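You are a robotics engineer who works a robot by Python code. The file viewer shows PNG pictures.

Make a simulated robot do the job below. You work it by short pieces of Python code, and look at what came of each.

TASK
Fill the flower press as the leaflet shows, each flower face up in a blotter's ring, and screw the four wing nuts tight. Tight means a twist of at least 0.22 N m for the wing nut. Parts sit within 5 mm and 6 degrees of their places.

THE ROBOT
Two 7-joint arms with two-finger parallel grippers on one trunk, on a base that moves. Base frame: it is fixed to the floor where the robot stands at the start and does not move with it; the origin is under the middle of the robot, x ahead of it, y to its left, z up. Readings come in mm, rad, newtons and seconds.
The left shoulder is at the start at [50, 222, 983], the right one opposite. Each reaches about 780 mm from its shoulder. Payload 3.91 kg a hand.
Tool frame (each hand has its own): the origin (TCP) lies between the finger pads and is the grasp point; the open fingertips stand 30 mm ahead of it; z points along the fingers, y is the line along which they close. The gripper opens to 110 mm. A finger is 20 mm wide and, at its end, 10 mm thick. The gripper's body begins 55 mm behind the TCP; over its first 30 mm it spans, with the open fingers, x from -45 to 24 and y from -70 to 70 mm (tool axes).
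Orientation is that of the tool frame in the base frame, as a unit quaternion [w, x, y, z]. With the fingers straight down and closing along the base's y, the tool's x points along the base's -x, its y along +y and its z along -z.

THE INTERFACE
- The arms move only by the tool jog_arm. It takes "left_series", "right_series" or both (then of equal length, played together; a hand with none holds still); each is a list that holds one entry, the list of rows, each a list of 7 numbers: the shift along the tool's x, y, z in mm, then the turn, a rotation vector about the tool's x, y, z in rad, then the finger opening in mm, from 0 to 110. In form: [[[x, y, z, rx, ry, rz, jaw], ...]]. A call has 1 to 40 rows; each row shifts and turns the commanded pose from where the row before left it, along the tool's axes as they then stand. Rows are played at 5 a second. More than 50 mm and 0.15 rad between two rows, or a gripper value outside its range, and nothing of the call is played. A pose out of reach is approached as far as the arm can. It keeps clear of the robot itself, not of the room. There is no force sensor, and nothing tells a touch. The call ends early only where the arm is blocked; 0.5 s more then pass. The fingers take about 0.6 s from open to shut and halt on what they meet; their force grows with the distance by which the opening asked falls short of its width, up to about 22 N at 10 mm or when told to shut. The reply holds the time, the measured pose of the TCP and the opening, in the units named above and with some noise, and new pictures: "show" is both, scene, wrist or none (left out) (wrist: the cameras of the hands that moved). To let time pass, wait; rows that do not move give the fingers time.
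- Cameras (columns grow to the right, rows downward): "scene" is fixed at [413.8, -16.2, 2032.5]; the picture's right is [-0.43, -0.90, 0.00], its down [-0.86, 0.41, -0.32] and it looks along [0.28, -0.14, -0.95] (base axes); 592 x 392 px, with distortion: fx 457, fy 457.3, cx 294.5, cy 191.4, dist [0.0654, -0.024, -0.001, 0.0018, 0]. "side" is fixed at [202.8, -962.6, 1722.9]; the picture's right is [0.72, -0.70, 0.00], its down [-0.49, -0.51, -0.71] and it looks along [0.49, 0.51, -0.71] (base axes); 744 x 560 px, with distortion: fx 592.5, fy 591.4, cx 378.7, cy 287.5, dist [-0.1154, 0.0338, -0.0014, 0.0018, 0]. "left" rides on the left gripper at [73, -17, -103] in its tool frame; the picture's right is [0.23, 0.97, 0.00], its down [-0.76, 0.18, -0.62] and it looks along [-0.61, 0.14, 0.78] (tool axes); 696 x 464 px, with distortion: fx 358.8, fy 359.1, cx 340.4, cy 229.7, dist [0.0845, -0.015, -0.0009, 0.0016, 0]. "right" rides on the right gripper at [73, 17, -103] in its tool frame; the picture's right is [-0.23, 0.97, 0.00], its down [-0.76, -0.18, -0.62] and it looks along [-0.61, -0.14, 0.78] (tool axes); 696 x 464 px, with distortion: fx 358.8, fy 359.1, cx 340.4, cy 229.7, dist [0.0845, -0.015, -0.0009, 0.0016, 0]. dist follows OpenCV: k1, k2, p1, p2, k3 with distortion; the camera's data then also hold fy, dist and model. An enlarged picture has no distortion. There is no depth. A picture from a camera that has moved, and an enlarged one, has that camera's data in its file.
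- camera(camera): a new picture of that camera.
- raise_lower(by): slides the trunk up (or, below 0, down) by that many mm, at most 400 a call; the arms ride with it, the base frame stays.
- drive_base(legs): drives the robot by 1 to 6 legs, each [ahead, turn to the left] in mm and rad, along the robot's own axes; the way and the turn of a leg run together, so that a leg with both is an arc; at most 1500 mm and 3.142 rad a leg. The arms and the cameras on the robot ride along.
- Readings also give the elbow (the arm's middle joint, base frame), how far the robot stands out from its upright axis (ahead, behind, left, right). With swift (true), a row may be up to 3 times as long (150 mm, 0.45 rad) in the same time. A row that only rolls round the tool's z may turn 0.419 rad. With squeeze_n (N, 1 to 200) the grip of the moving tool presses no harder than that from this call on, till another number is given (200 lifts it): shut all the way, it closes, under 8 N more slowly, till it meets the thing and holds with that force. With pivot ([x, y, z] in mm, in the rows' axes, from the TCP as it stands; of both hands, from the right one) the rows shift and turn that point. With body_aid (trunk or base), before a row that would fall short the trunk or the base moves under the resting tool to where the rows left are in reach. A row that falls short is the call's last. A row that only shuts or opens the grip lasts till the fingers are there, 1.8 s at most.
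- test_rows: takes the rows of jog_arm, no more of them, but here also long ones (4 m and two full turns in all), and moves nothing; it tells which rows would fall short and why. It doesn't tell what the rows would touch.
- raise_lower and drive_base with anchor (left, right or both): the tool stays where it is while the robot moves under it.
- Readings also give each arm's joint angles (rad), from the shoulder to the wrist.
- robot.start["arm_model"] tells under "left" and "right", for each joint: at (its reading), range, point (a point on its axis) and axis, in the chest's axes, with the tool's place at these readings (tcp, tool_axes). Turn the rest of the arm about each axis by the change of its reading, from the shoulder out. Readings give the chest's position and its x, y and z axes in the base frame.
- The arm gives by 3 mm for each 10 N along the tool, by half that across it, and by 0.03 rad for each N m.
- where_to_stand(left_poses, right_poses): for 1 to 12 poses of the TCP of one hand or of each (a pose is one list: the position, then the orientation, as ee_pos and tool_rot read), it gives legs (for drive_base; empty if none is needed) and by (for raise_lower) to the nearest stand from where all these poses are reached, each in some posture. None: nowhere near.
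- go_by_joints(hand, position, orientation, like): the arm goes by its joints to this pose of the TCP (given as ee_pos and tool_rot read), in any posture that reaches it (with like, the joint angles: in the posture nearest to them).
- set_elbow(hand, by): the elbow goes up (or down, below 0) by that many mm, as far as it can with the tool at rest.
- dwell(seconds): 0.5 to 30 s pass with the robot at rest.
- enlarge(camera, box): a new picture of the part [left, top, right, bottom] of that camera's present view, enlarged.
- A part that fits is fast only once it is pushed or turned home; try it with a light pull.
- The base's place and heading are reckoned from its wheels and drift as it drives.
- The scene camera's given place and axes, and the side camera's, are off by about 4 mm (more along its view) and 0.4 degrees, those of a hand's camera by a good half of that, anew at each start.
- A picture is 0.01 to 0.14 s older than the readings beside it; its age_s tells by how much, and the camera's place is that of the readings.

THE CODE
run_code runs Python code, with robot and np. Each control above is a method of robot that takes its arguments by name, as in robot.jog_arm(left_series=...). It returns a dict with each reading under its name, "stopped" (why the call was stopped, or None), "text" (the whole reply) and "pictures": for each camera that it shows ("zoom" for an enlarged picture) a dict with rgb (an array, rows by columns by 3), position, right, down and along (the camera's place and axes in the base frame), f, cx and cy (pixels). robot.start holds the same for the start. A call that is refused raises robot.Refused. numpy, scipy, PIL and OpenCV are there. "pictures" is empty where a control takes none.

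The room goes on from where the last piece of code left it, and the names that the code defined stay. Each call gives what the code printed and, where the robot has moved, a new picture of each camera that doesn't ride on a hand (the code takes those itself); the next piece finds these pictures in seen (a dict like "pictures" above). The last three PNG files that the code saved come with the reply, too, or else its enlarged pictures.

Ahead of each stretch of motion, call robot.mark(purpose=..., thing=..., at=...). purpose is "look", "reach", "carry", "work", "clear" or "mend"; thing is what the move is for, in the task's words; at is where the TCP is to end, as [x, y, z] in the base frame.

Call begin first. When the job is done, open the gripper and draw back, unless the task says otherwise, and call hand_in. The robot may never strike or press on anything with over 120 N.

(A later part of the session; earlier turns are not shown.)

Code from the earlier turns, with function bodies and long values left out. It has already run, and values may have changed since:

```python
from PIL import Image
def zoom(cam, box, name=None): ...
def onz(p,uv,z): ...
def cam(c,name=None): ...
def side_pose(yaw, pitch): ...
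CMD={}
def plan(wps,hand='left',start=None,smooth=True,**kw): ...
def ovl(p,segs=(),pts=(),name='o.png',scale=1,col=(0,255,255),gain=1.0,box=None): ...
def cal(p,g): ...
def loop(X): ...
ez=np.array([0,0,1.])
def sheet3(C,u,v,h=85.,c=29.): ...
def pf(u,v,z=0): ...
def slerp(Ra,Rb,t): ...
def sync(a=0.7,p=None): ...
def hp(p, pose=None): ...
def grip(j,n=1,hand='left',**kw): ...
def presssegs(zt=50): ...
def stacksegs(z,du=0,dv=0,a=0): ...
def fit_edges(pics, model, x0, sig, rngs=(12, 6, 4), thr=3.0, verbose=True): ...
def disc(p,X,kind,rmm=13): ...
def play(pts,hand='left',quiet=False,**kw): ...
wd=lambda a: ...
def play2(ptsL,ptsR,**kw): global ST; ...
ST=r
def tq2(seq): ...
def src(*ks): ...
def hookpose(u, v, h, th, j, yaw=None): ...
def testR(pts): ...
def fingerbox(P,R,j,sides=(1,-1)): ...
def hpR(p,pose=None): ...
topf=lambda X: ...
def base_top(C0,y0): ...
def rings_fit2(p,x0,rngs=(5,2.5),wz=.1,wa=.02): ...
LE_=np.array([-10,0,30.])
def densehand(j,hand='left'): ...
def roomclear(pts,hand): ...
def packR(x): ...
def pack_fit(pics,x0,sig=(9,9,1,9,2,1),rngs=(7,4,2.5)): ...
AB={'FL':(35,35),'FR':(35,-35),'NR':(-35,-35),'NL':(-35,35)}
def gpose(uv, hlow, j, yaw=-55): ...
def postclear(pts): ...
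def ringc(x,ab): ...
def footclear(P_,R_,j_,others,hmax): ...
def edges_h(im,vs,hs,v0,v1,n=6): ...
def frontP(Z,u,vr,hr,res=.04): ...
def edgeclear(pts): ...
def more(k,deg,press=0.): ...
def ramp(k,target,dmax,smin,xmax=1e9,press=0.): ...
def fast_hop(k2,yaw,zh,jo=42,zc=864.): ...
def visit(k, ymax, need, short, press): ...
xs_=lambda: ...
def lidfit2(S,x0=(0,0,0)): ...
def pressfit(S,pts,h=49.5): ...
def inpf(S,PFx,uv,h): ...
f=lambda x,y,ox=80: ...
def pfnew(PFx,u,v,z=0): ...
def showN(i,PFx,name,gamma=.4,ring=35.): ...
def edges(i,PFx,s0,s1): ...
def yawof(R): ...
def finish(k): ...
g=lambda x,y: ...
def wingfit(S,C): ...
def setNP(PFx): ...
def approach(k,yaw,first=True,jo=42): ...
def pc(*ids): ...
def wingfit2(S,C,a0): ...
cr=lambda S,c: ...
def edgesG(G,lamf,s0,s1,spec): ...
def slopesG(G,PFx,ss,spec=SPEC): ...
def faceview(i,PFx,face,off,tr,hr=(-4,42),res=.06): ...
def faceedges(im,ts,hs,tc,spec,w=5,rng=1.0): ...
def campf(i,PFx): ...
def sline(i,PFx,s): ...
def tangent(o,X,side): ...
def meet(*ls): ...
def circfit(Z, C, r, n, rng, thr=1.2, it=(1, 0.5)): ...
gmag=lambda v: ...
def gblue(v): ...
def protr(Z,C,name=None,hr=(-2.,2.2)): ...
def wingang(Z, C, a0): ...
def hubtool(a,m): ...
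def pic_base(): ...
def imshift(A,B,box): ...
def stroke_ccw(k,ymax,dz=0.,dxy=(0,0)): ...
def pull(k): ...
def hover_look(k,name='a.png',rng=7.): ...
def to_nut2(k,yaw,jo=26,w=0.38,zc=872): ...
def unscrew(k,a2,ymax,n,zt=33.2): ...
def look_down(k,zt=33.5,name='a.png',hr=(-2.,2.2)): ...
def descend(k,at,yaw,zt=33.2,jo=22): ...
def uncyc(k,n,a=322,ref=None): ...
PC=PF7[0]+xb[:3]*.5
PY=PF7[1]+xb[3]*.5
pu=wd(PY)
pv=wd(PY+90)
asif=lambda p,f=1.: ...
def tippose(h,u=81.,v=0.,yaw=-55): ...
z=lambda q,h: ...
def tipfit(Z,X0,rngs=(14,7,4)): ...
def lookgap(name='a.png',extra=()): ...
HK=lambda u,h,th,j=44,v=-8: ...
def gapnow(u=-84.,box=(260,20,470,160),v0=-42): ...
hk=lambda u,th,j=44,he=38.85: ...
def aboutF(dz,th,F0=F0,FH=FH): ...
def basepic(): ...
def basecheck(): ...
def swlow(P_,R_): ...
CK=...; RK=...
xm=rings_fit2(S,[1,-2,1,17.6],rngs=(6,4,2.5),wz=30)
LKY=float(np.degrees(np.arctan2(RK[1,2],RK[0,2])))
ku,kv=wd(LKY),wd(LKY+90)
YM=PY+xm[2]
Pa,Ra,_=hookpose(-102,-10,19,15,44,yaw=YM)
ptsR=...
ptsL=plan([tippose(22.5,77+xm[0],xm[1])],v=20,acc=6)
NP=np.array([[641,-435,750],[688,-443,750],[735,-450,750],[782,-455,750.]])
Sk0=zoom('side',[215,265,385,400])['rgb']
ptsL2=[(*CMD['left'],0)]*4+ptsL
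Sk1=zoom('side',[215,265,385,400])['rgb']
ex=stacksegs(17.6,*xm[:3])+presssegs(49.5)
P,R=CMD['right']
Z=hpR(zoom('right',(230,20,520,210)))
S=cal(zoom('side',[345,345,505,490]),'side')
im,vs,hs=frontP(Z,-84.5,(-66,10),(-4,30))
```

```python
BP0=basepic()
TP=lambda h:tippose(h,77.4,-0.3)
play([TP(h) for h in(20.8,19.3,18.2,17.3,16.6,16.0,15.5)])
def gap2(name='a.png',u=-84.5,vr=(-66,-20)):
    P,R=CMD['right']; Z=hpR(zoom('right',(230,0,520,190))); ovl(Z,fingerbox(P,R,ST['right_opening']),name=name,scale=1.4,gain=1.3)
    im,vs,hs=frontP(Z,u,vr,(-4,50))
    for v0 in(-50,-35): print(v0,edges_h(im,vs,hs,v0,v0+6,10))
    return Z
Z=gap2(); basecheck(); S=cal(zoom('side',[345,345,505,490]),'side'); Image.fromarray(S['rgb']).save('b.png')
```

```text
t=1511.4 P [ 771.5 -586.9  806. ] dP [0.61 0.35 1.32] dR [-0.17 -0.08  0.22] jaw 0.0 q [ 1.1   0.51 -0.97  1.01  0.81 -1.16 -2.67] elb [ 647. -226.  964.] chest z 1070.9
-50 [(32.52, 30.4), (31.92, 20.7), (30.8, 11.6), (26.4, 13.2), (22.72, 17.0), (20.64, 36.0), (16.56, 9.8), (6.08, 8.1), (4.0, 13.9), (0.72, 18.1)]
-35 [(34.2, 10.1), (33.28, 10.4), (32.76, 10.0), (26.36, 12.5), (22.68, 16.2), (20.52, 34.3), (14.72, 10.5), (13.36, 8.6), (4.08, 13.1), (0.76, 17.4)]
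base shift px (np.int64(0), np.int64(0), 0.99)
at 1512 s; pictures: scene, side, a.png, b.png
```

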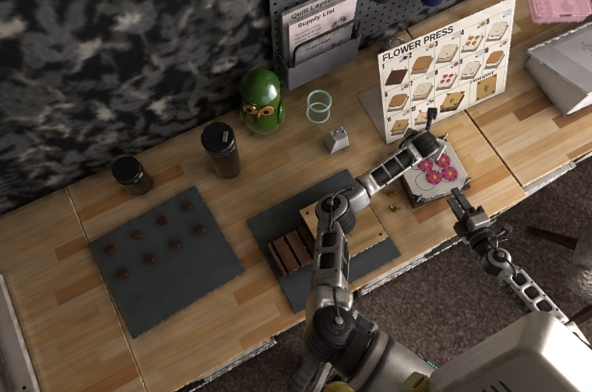

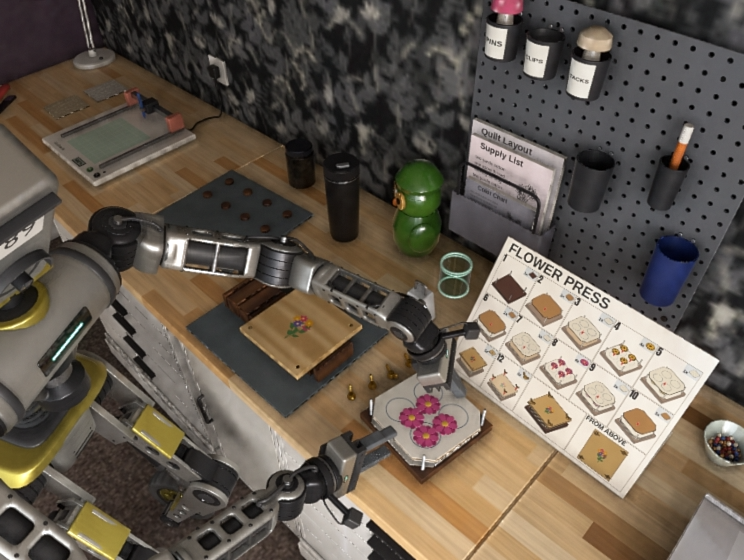

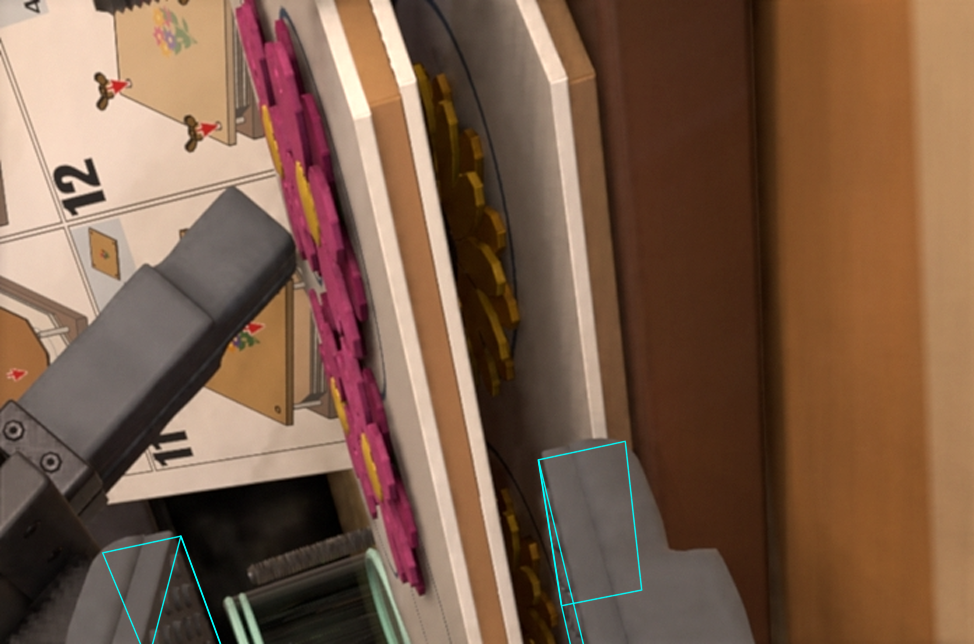

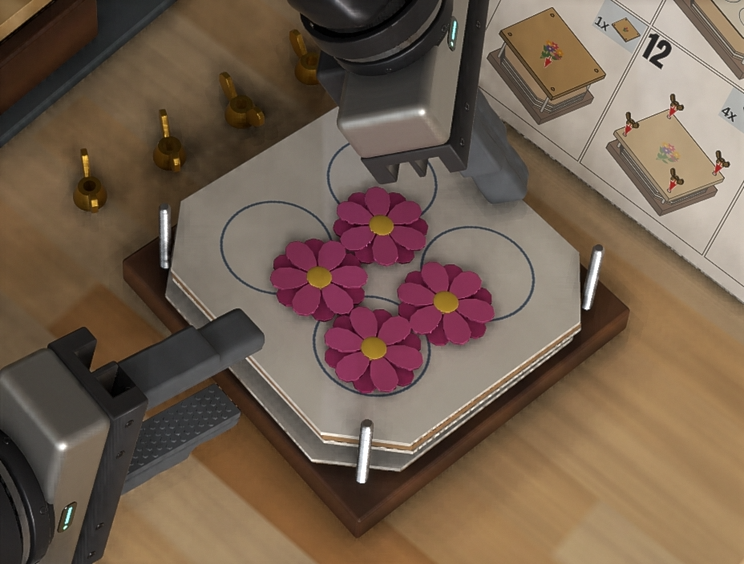

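```python
HM=lambda u,h,th,j=44,v=-10:hookpose(u,v,h,th,j,yaw=YM)
ptsL=[TP(h) for h in(15.2,14.9,14.6,14.4)]
ptsR=[HM(-100.5,19.1,15.4),HM(-97.5,19.2,16),HM(-94,19.3,16.6),HM(-91,19.4,17)]
print(edgeclear(ptsR)); play2(ptsL,ptsR)
Z=gap2(); basecheck(); S=cal(zoom('side',[345,345,505,490]),'side'); Image.fromarray(S['rgb']).save('b.png')
```

```text
[13.6, 14.7, 15.8, 16.5]
left 1513.4 [ 771.9 -587.4  805.7] [ 1.01 -0.15  2.12] [-0.27 -0.03  0.19] 0.0 [1.105, 0.506, -0.967, 1.002, 0.808, -1.161, -2.669]
right 1513.4 [ 582.9 -584.1  808.5] [-0.93 -0.55  1.09] [-0.04 -0.02  0.09] 43.4 [1.168, 0.218, -1.679, 1.253, -0.325, -0.157, 0.047]
-50 [(38.24, 12.3), (34.24, 30.2), (33.84, 16.1), (32.48, 12.0), (27.32, 14.0), (23.64, 17.7), (21.56, 41.7), (17.84, 10.5), (4.0, 13.9), (0.76, 19.5)]
-35 [(41.68, 10.1), (35.16, 10.4), (27.28, 12.6), (23.6, 16.6), (21.44, 41.4), (15.88, 11.1), (14.64, 7.8), (6.12, 8.9), (4.04, 12.7), (0.84, 18.1)]
base shift px (np.int64(0), np.int64(0), 0.99)
at 1513 s; pictures: scene, side, a.png, b.png
```

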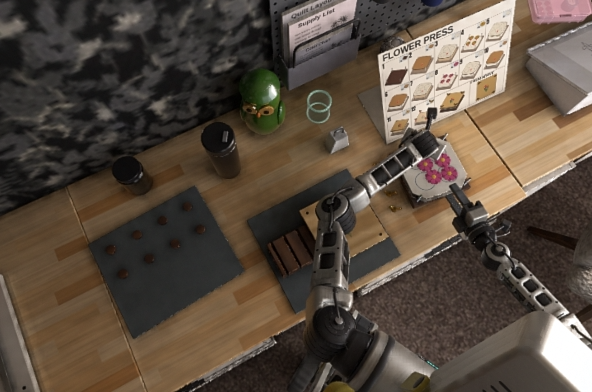

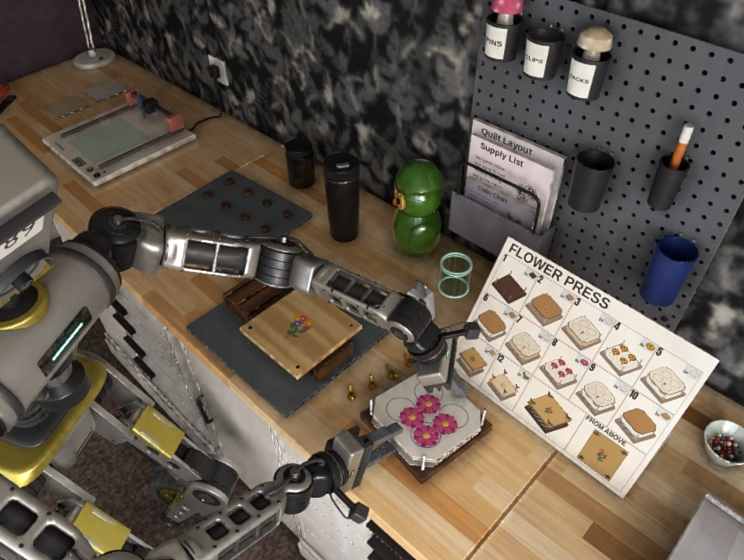

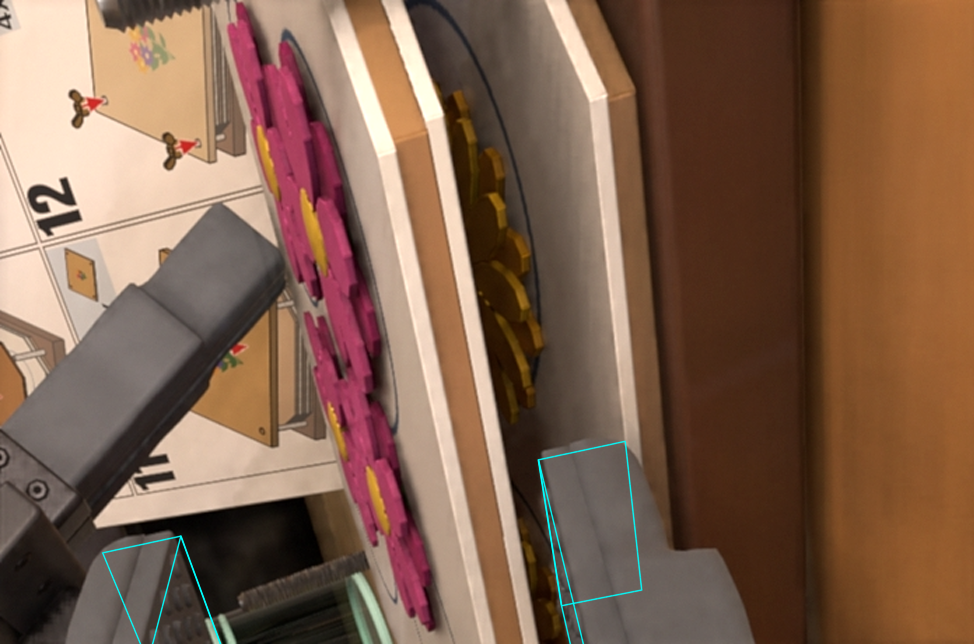

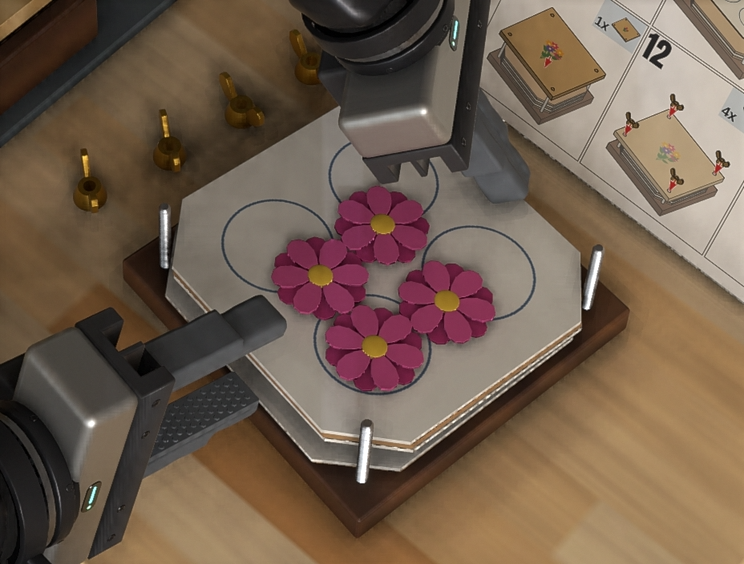

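```python
play([HM(-89,19.2,17.2),HM(-86,19.0,17.4),HM(-83,18.9,17.5),HM(-80.5,19.0,17.5)],'right',quiet=True); s=basecheck()
Z=gap2('c.png')
if abs(s[0])+abs(s[1])<3:
    pts=plan([HM(-77,21.2,17),HM(-70,25.9,15,v=-10.5),HM(-58,28.2,12,v=-11)],hand='right',v=4,acc=3,w=0.03); print(edgeclear(pts))
    play(pts,'right'); basecheck()
Z=gap2(); S=cal(zoom('side',[345,345,505,490]),'side'); ovl(S,presssegs(49.5)[:4],name='b.png',scale=1.2)
```

```text
base shift px (np.int64(0), np.int64(0), 0.99)
-50 [(40.48, 10.9), (36.56, 27.2), (36.12, 11.2), (34.8, 12.6), (29.64, 15.2), (25.96, 19.0), (23.92, 43.4), (20.2, 9.3), (6.0, 14.3), (2.84, 21.5)]
-35 [(41.4, 9.5), (38.64, 7.5), (31.64, 7.7), (29.6, 13.1), (25.92, 18.1), (23.8, 43.6), (18.2, 10.6), (8.08, 10.8), (6.04, 13.5), (2.84, 20.1)]
[18.0, 19.2, 19.8, 19.0, 18.0, 17.1]
t=1517.3 P [ 614.5 -585.8  815.2] dP [0.43 1.73 1.04] dR [ 0.   -0.05 -0.06] jaw 43.8 q [ 1.04  0.11 -1.47  1.08 -0.46 -0.05 -0.02] elb [ 148. -541.  923.] chest z 1070.9
base shift px (np.int64(0), np.int64(0), 0.99)
-50 [(44.88, 9.9), (44.0, 28.4), (42.72, 29.8), (42.16, 15.4), (40.16, 20.3), (36.52, 22.4), (34.48, 49.5), (27.12, 10.8), (4.68, 16.5), (1.64, 23.5)]
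-35 [(44.76, 13.0), (44.04, 24.2), (43.8, 26.9), (42.8, 24.9), (40.16, 18.5), (36.52, 20.8), (34.52, 31.8), (6.8, 11.5), (4.76, 12.9), (1.64, 23.4)]
at 1517 s; pictures: scene, side, c.png, a.png, b.png
```

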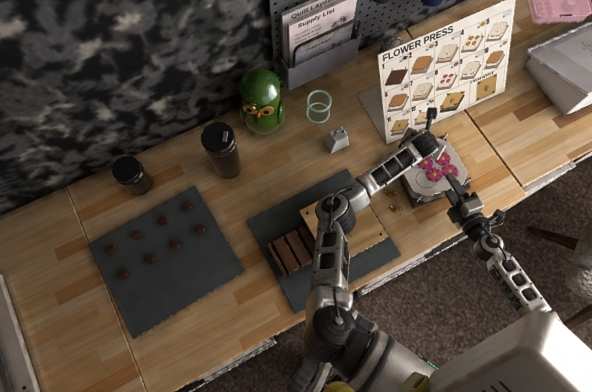

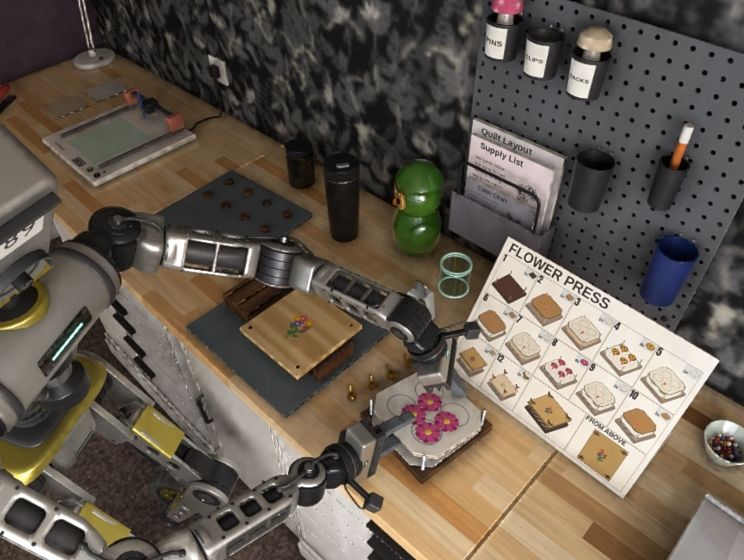

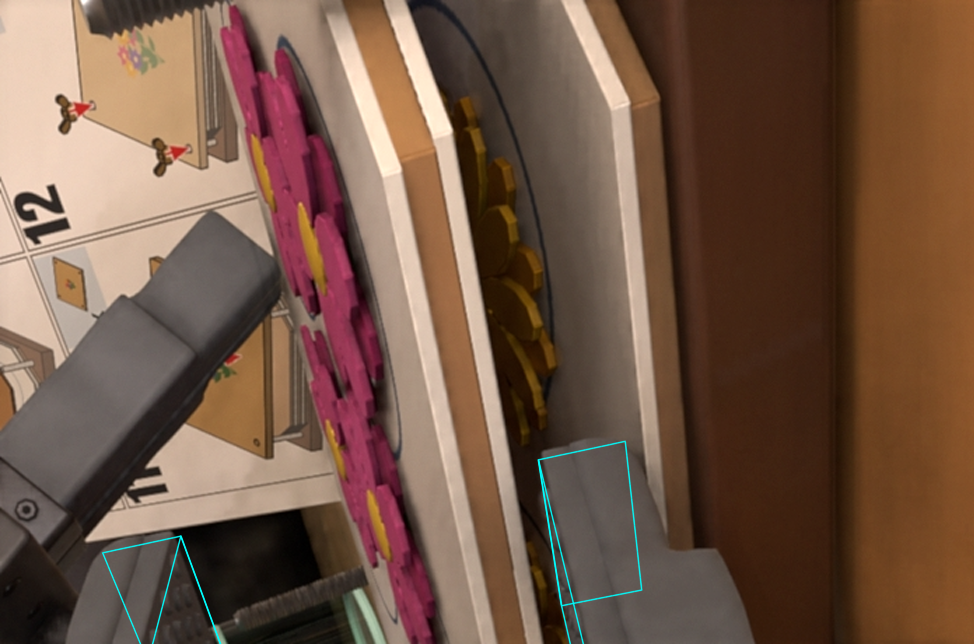

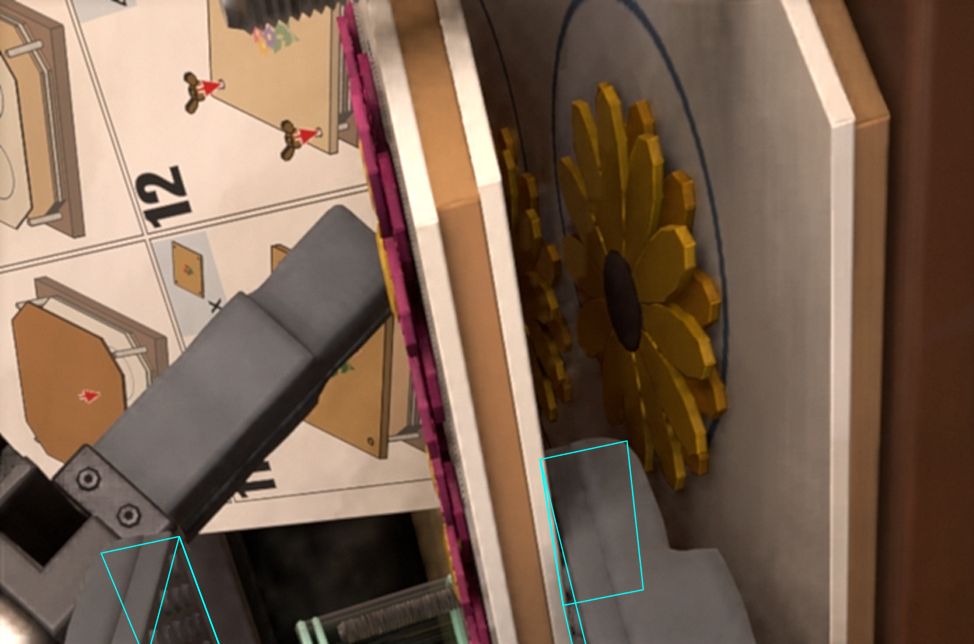

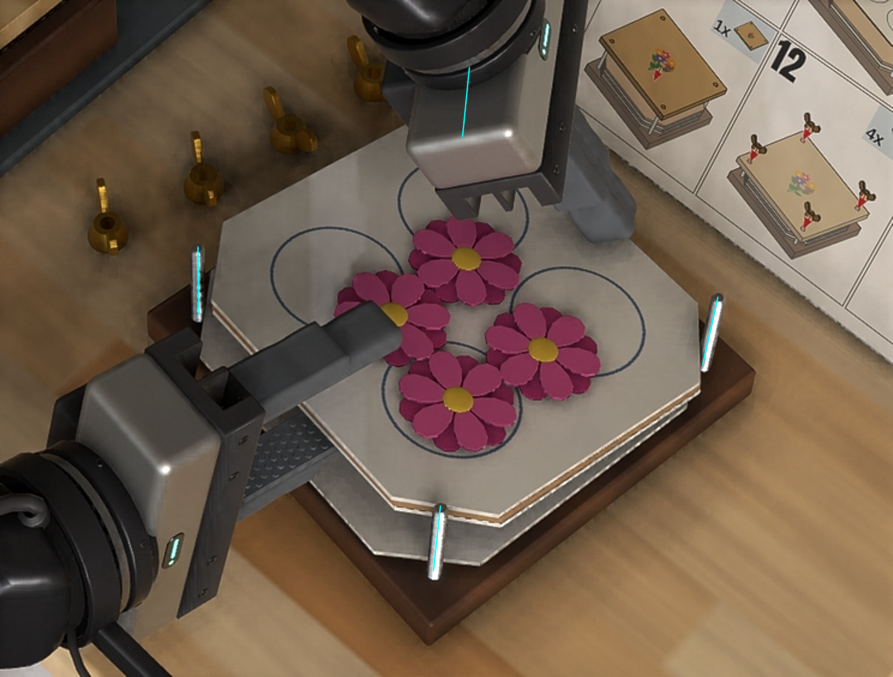

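```python
P,R=CMD['left']; ptsL=plan([(P+ez*30,R,10),(np.array([757.,-541,915]),R,58)],v=25,acc=6)
P,R=CMD['right']; HP=lambda h,j,th=11.5:HM(-57.8,h,th,j,v=-11)
ptsR=[(P,R,44),(P,R,44),HP(29.8,38,11.9),HP(31.4,31,11.8),HP(33,24,11.7),HP(34.4,18,11.6),HP(35.2,13),HP(35.4,10),(*HP(35.4,8)[:2],0)]
print(len(ptsL),tq2(ptsL),testR(ptsR),edgeclear([(p[0],p[1],max(p[2],7)) for p in ptsR]))
r=play2(ptsL,ptsR,squeeze_n=10); r=grip(0,1,'right'); basecheck()
Z=gap2(); S=cal(zoom('side',[345,335,505,490]),'side'); Cc=cal(zoom('scene',[385,120,495,215]),'scene')
xp=pack_fit([S,Cc],[2,0,31,0,11.5,0],sig=(9,9,2,9,2,1),rngs=(6,4,2.5)); Cp,Rp_=pf(*xp[:3]),packR(xp)
ovl(S,loop(sheet3(Cp,Rp_[:,0],Rp_[:,1]))+presssegs(49.5)[:4],name='b.png',scale=1.3)
P,R=CMD['right']; print('pack top centre in tool',R.T@(Cp-P))
```

```text
9 every row is in reach every row is in reach [17.1, 17.1, 15.6, 13.6, 11.6, 9.9, 8.1, 6.9, 5.9]
left 1519.9 [ 757.4 -540.3  917.5] [0.4 0.7 2.5] [ 0.01  0.32 -0.16] 57.6 [1.187, 0.693, -0.894, 1.379, 0.901, -1.466, -2.581]
right 1519.9 [ 611.9 -587.3  804.4] [ 1.44 -0.1   0.9 ] [-0.01  0.17  0.  ] 7.4 [0.988, 0.103, -1.408, 1.059, -0.501, -0.023, -0.049]
t=1520.2 P [ 611.9 -587.2  804.4] dP [ 1.44 -0.    0.9 ] dR [0.05 0.1  0.06] jaw 7.1 q [ 0.99  0.1  -1.41  1.06 -0.5  -0.02 -0.05] elb [ 148. -534.  911.] chest z 1070.9
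base shift px (np.int64(0), np.int64(0), 0.99)
-50 [(46.16, 26.1), (42.32, 22.6), (40.48, 15.8), (28.64, 14.8), (22.8, 9.4), (15.88, 10.3), (13.88, 9.6), (6.16, 10.4), (4.08, 16.0), (0.84, 21.2)]
-35 [(48.2, 23.7), (46.2, 25.7), (42.36, 21.0), (40.48, 17.1), (28.24, 9.3), (21.12, 10.3), (15.28, 9.0), (6.24, 10.9), (4.16, 13.3), (0.88, 21.1)]
pack [ 3.12  0.37 29.56 -0.17 11.44  0.17] [175, 113] 0.17
pack top centre in tool [-11.1   -2.44  90.91]
at 1521 s; pictures: scene, side, a.png, b.png
```

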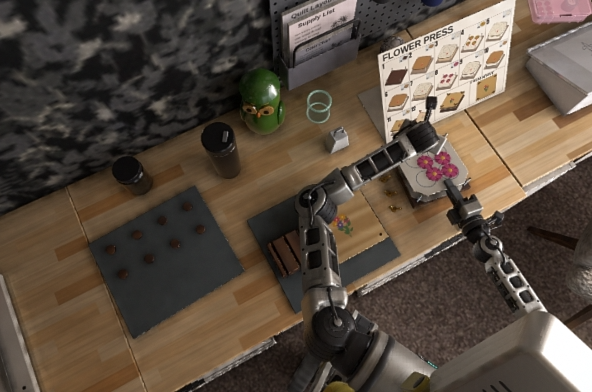

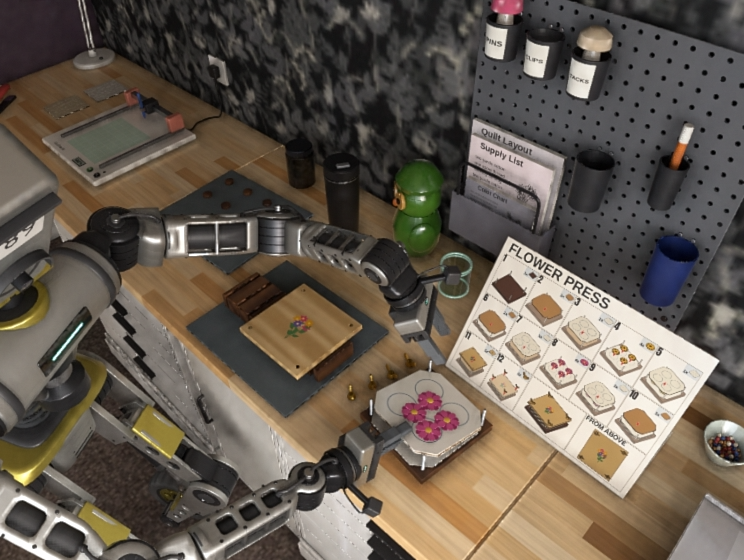

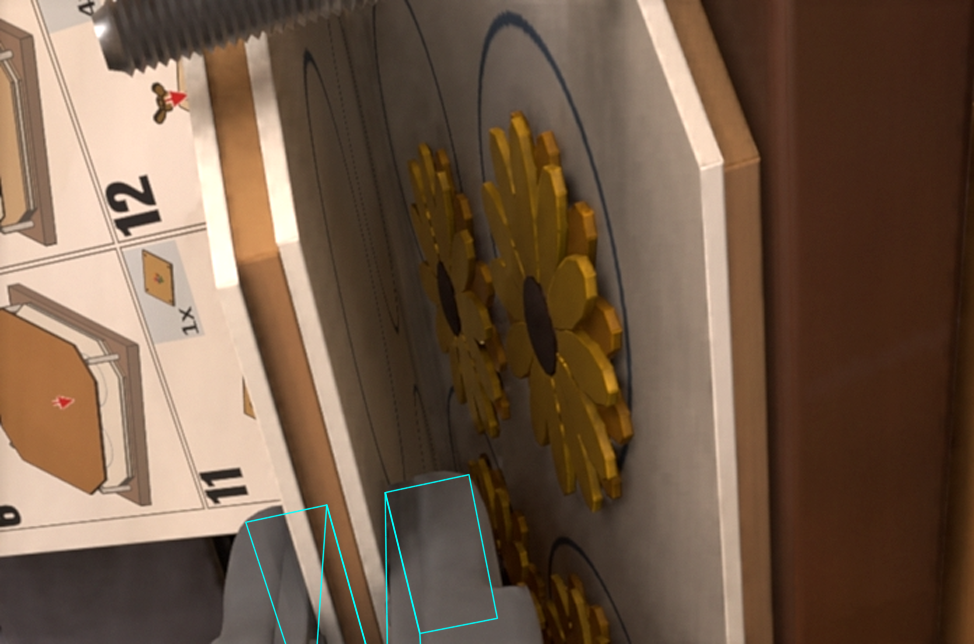

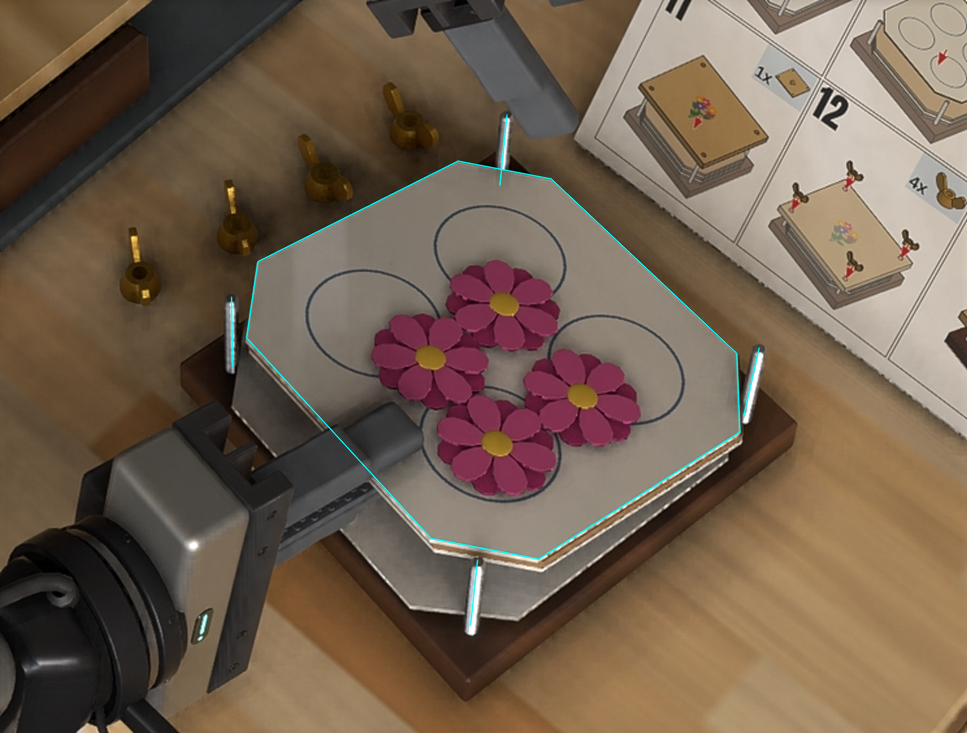

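```python
P,R=CMD['right']; PKT=(R.T@(Cp-P),R.T@Rp_); GP0=(P.copy(),R.copy()); FHm=np.array([0,0,160.]); F0m=P+R@FHm
def aboutM(dz,th,du=0): R_=side_pose(YM,th); return F0m+ez*dz+pu*du-R_@FHm,R_,0
pts=plan([aboutM(13,10.5,-0.9),aboutM(33,6,-1.4),aboutM(58,1,-1.6)],hand='right',v=5,acc=2.5,w=0.025)
Rh=side_pose(-28,0.5); Ph=np.array([524.,-748,828])
P1,R1,_=pts[-1]
pts2=plan([(P1+ez*8+[-12,-30,0],slerp(R1,Rh,.15),0),(Ph,Rh,0)],hand='right',start=pts[-1],v=20,acc=4,w=0.06)
print(len(pts),len(pts2),testR(pts+pts2),P1,edgeclear([(p[0],p[1],7) for p in pts+pts2]))
def pkpts(P_,R_):
    C=P_+R_@PKT[0]; Rl=R_@PKT[1]; return np.array([C+Rl@[a,b,-8] for a in np.linspace(-85,85,18) for b in np.linspace(-85,85,18)])
print('under side over post tops',[round(float(pkpts(*p[:2])[:,2].min()-PC[2]-49.5),1) for p in pts[-3:]+pts2])
HL_=CMD['left'][0]+densehand(58)@CMD['left'][1].T; print('to left hand',[round(float(np.linalg.norm((pkpts(*p[:2])+ez*12)[:,None]-HL_[None],axis=2).min())) for p in pts[-3:]+pts2])
robot.mark(purpose='mend',thing='blotter',at=[float(v) for v in Ph])
r=play(pts,'right'); basecheck(); zoom('side',[345,335,505,490],'a.png')
```

```text
10 14 every row is in reach [ 605.69 -586.74  832.39] [8.1, 12.1, 15.6, 16.6, 16.9, 17.6, 19.0, 20.6, 22.3, 23.4, 24.5, 26.8, 29.8, 31.3, 31.2, 30.9, 30.3, 29.3, 27.6, 25.4, 23.0, 21.6, 21.1, 21.0]
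under side over post tops [4.8, 11.9, 15.8, 16.9, 19.3, 22.4, 24.0, 24.2, 24.1, 23.8, 22.9, 21.5, 19.4, 17.2, 15.2, 13.7, 12.9]
to left hand [56, 51, 47, 46, 44, 41, 39, 39, 45, 60, 78, 98, 119, 136, 149, 158, 162]
t=1526.0 P [ 606.5 -587.6  832.3] dP [ 0.81 -0.86 -0.09] dR [-0.16 -0.07  0.09] jaw 7.0 q [ 0.77  0.06 -1.03  1.09 -0.66  0.12 -0.25] elb [ 138. -498.  866.] chest z 1070.9
base shift px (np.int64(0), np.int64(0), 0.99)
at 1526 s; pictures: scene, side, a.png
```

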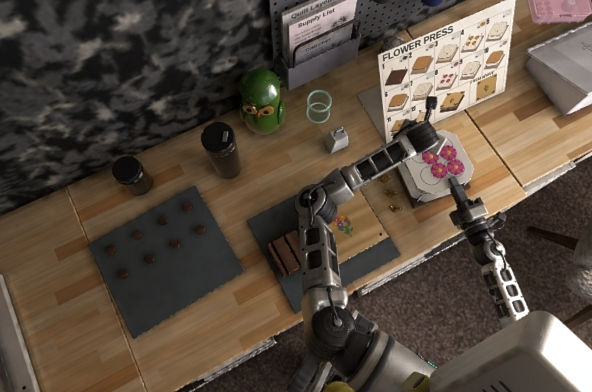

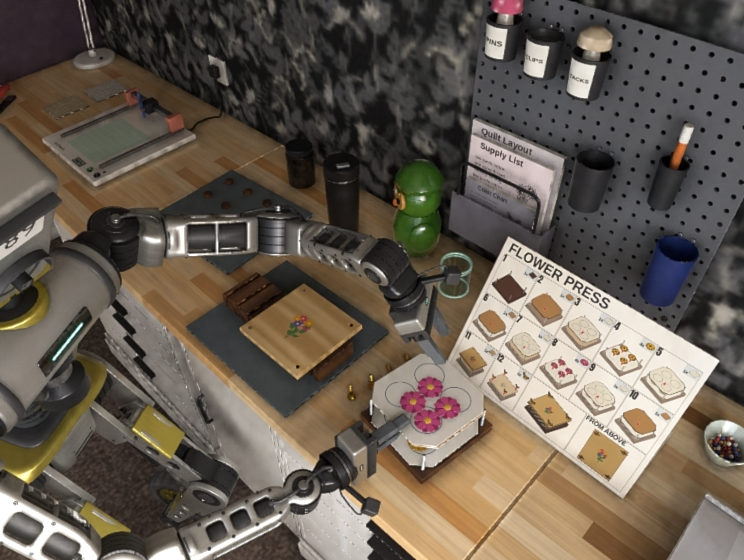

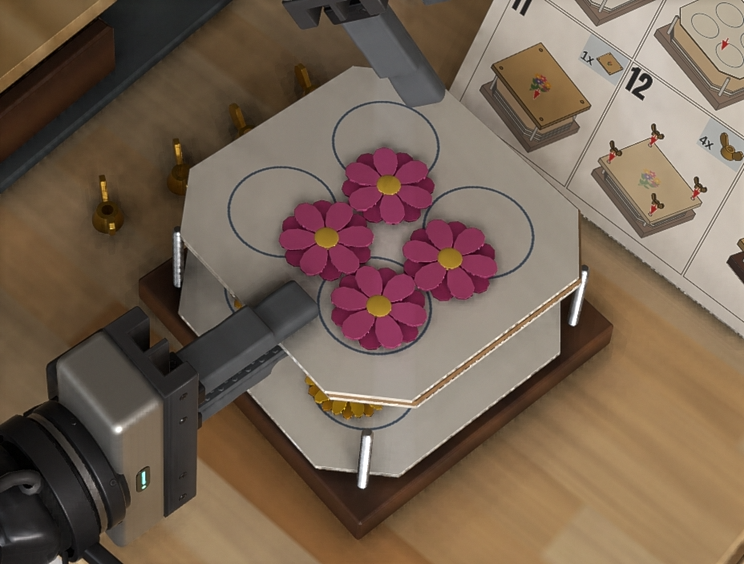

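```python
r=play(pts2,'right')
S=cal(zoom('side',[345,350,505,495]),'side')
xb=fit_edges([S],base_top(PC,PY),[0,0,0,0],(3,3,.01,1.5),rngs=(6,4,3)); print(xb)
x1=rings_fit2(S,[-2.5,0,0,6],rngs=(6,4,2.5),wz=30)
ovl(S,stacksegs(6,*x1[:3])+presssegs(49.5),name='a.png',scale=1.4)
pl=hp(cam('left')); ovl(pl,presssegs(49.5),name='b.png',scale=1.4)
```

```text
t=1531.4 P [ 526.7 -747.7  827.2] dP [ 2.7  0.3 -0.8] dR [0.07 0.31 0.12] jaw 7.0 q [ 0.72  0.11 -0.69  0.98 -0.71  0.07 -0.36] elb [ 118. -501.  860.] chest z 1070.8
fit [ 0.1  -0.09  0.   -0.  ] n [47] med 0.22
[ 0.1  -0.09  0.   -0.  ]
rings [-3.   -0.07 -0.39  6.  ] 198 0.12
at 1534 s; pictures: scene, side, a.png, b.png
```

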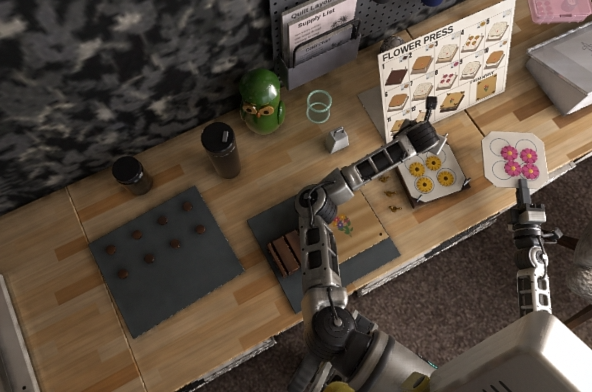

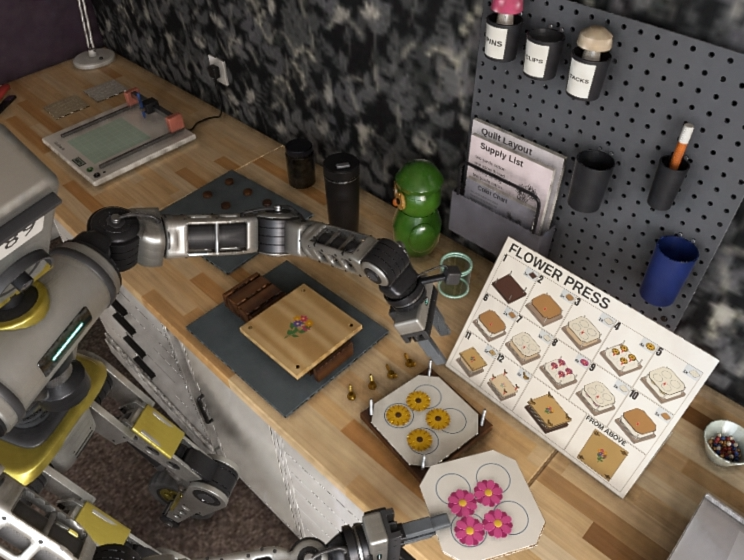

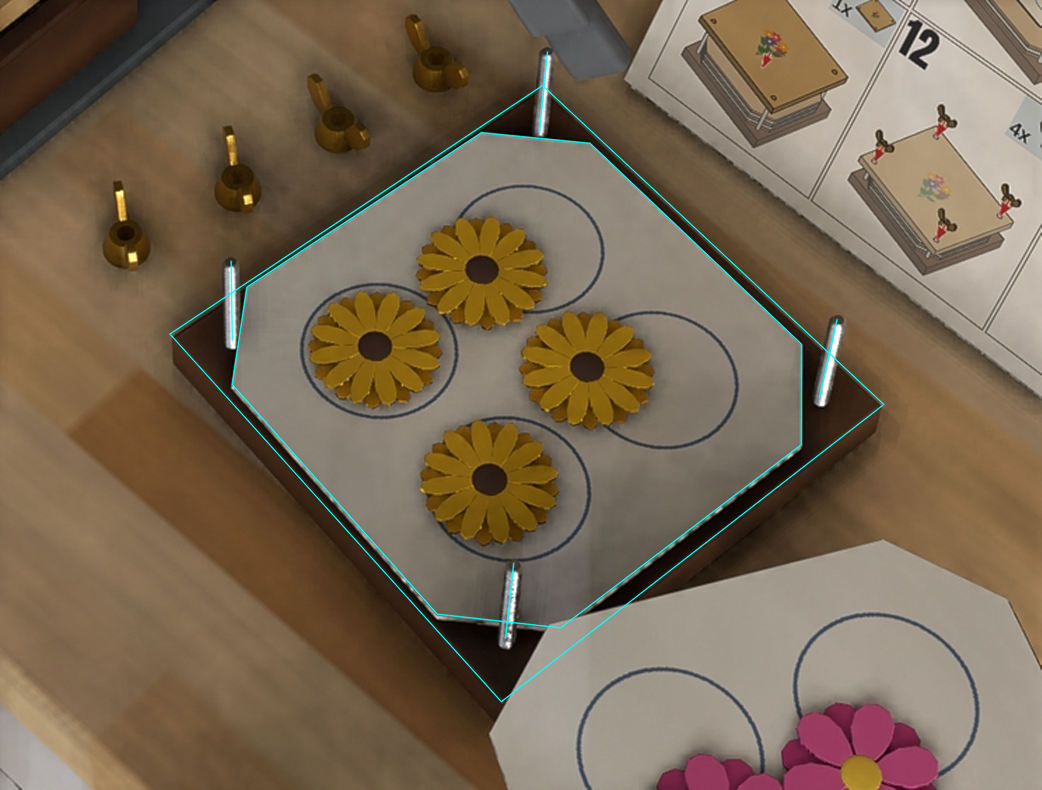

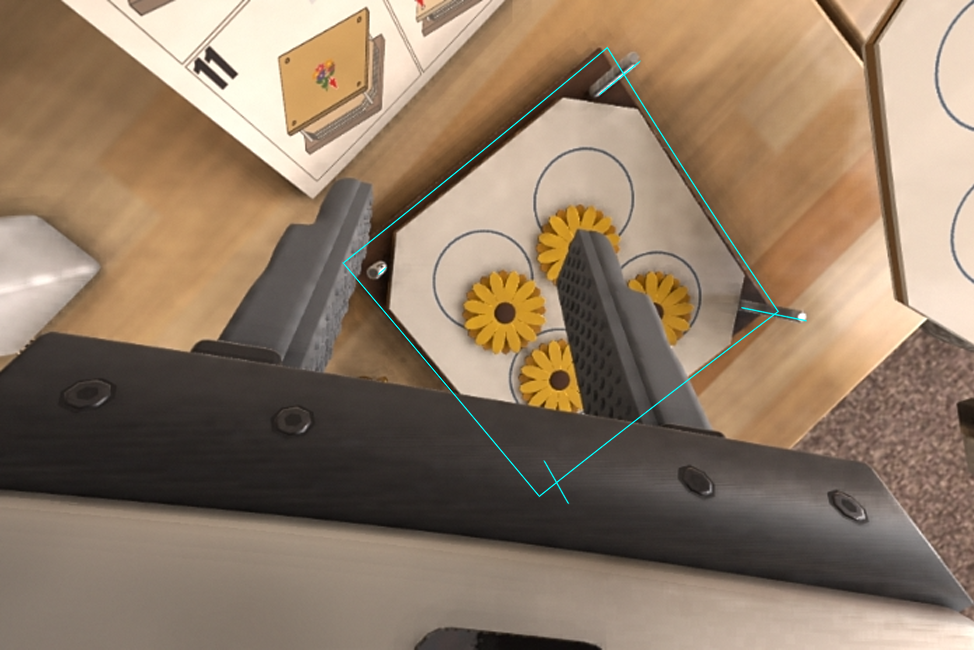

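```python
YF={}
for k,uv in dict(FL=(482,269),FR=(587,366),NR=(489,479),NL=(375,346)).items():
    X=onz(S,(np.array(uv)+.5)/1.4-.5,PC[2]+6+3.7); uv2,r_=disc(S,X,'y'); YF[k]=topf(onz(S,uv2,X[2]))[:2]; print(k,YF[k],'from ring',YF[k]-ringc(x1,AB[k]))
Lz=hp(zoom('left',[240,50,580,300])); xl=rings_fit2(Lz,x1,wz=1,wa=.3)
for yw in(-55,-65,-75):
    Pp=tippose(1.5,-104,-4,yw); P,R=CMD['left']
    pts=plan([((P+Pp[0])/2+ez*35,slerp(R,Pp[1],.6),20),(Pp[0]+ez*30-pu*2,Pp[1],0),(Pp[0]+ez*4,Pp[1],0)],v=34,acc=8)
    nx=[tippose(1.5,u,-4,yw) for u in(-104,-100,-96)]
    print(yw,len(pts),tq2(pts+nx),postclear(pts+nx))
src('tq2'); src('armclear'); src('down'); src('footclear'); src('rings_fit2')
for k in('FL','FR','NR'):
    for yw in(-70,-55,-45,-35,-20,-10,5):
        Pf,Rf,_=gpose(YF[k]+[3,0],7.6,57,yw); Pt,Rt,_=gpose(np.array(AB[k]),7.6,53,yw)
        oth={q:YF[q]+[3,0] for q in YF if q!=k}
        print(k,yw,postclear([(Pf,Rf,57)]),postclear([(Pt,Rt,53)]),footclear(Pf,Rf,57,oth,12))
```

```text
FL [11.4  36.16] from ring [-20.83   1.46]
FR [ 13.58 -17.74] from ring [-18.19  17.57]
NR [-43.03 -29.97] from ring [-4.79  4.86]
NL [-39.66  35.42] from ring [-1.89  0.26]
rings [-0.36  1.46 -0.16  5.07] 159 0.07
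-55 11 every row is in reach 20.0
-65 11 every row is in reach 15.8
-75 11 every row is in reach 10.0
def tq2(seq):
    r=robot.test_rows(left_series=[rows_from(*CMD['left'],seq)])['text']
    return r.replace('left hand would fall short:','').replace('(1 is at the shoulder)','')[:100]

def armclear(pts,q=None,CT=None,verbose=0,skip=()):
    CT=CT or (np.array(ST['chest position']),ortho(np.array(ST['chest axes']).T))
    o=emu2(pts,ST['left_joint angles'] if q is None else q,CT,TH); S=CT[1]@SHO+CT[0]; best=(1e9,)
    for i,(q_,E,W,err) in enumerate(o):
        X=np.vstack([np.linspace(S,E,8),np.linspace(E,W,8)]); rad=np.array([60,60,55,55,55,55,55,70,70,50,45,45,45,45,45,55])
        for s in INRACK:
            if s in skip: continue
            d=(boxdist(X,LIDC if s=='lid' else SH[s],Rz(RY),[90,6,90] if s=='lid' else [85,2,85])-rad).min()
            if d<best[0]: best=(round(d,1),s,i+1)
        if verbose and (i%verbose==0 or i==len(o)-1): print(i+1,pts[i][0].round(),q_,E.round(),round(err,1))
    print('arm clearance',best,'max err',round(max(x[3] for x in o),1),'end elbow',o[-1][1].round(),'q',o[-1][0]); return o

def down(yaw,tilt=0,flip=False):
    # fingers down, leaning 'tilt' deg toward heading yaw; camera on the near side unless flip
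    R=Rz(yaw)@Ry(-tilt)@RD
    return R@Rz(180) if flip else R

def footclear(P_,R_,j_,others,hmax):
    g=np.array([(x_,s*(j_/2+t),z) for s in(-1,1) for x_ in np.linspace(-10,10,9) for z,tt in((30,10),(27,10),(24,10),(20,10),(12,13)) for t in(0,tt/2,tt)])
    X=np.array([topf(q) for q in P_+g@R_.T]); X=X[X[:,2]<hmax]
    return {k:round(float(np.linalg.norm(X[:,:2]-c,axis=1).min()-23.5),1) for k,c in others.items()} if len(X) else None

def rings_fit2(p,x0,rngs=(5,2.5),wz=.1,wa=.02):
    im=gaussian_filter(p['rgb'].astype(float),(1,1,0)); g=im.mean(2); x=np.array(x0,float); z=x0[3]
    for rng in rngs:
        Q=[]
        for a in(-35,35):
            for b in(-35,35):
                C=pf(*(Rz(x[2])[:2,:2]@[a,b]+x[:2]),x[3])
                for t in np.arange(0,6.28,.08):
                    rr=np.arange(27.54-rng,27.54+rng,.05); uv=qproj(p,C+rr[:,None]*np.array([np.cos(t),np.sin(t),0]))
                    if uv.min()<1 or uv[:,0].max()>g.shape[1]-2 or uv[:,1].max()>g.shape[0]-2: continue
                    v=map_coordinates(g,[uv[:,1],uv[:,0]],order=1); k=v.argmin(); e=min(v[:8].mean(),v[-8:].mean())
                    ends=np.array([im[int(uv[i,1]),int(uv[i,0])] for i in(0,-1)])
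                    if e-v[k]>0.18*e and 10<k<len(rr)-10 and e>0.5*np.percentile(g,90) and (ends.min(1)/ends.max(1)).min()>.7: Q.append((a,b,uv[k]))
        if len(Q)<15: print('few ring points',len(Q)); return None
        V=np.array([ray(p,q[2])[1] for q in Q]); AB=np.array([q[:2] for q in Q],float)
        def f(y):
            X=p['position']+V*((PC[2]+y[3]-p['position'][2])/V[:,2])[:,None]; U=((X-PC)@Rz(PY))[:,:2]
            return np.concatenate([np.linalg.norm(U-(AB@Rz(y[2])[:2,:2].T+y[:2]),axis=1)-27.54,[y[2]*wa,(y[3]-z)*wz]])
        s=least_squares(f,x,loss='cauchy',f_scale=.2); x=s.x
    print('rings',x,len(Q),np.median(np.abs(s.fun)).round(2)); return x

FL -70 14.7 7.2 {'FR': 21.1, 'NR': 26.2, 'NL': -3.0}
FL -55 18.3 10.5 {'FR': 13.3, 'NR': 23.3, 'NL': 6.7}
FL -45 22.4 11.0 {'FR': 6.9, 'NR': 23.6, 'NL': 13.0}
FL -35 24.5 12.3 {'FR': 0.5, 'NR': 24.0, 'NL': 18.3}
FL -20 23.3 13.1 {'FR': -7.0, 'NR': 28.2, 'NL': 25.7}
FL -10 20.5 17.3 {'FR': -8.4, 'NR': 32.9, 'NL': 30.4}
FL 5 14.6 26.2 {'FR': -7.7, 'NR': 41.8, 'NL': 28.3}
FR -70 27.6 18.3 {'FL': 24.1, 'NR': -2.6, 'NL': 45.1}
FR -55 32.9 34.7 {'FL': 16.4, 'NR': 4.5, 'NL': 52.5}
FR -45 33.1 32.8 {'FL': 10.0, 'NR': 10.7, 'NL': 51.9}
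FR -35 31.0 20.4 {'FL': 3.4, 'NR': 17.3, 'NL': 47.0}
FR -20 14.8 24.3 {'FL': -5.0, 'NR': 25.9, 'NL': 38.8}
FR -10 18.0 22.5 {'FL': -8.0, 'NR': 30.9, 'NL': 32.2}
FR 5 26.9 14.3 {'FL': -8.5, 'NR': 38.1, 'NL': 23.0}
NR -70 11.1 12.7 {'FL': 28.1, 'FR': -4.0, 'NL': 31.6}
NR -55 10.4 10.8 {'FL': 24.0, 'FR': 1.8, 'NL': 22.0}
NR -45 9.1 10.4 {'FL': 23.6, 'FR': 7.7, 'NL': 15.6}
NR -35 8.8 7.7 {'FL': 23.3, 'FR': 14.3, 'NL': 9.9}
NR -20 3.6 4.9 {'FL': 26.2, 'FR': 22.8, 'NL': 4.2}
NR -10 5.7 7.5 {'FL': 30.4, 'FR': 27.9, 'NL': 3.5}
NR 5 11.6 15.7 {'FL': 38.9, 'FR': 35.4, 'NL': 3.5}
at 1538 s; pictures: scene, side, 2236_zoom.png
```

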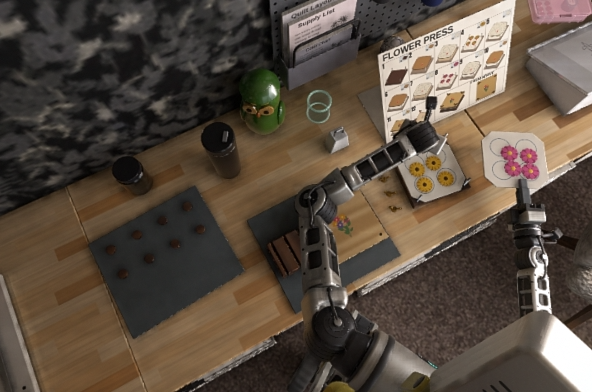

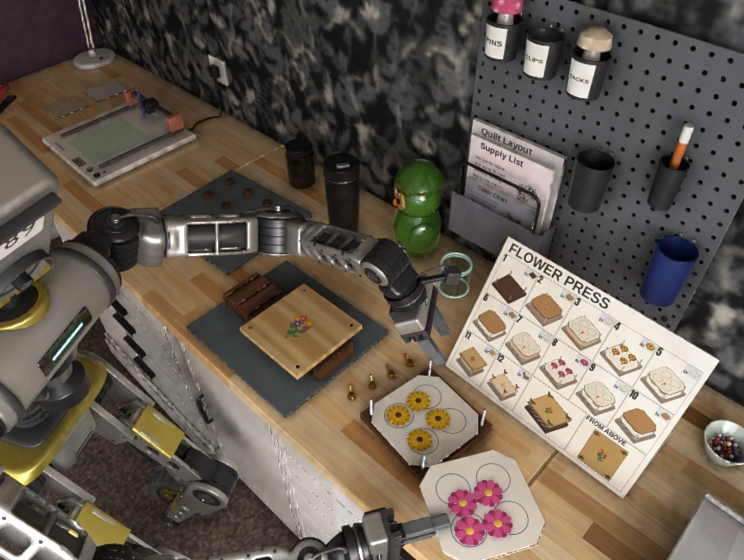

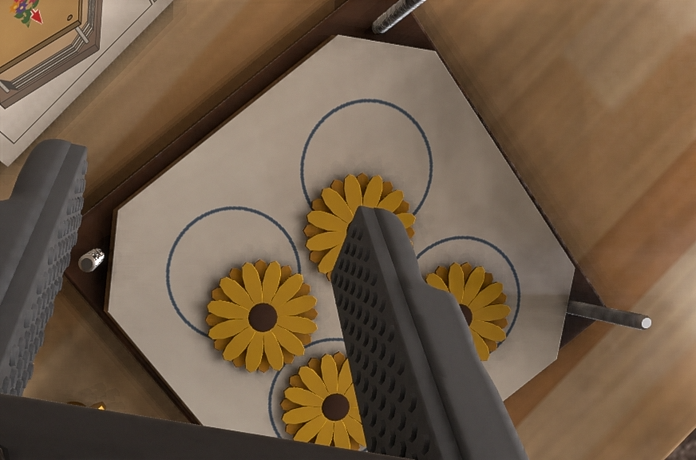

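```python
Pp=tippose(2.2,-103,-2); P,R=CMD['left']
pts=plan([((P+Pp[0])/2+ez*35,R,20),(Pp[0]+ez*30-pu*2,R,0),(Pp[0]+ez*2,R,0)],v=34,acc=8); print(len(pts),tq2(pts),postclear(pts))
robot.mark(purpose='mend',thing='blotter',at=[float(v) for v in tippose(2.2,-96.5,-2)[0]])
play(pts,squeeze_n=4); pl=cam('left'); sync(0.7,pl)
Lz=hp(zoom('left',[60,0,460,270])); xl=rings_fit2(Lz,[-1,1,-.3,5.7],wz=.5,wa=.5)
ovl(Lz,fingerbox(*CMD['left'],0)+stacksegs(xl[3],*xl[:3]),name='a.png',scale=1.3)
S=cal(zoom('side',[345,350,505,495]),'side'); ovl(S,fingerbox(*CMD['left'],0),name='b.png',scale=1.2)
print(topf(CMD['left'][0]+CMD['left'][1]@LE_))
```

```text
11 every row is in reach 25.6
t=1543.8 P [ 592.5 -572.3  793.3] dP [ 1.31 -1.   -0.08] dR [ 0.01  0.32 -0.16] jaw 0.1 q [ 0.98  0.47 -1.1   1.57  0.6  -1.43 -2.14] elb [ 635. -224.  927.] chest z 1070.8
sync [ 1.37 -0.66  0.  ] [ 0.02  0.17 -0.12]
few ring points 5
Traceback (most recent call last):
  File "code469", line 6, in <module>
    ovl(Lz,fingerbox(*CMD['left'],0)+stacksegs(xl[3],*xl[:3]),name='a.png',scale=1.3)
                                               ~~^^^
TypeError: 'NoneType' object is not subscriptable
at 1544 s; pictures: scene, side, 2244_zoom.png
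```

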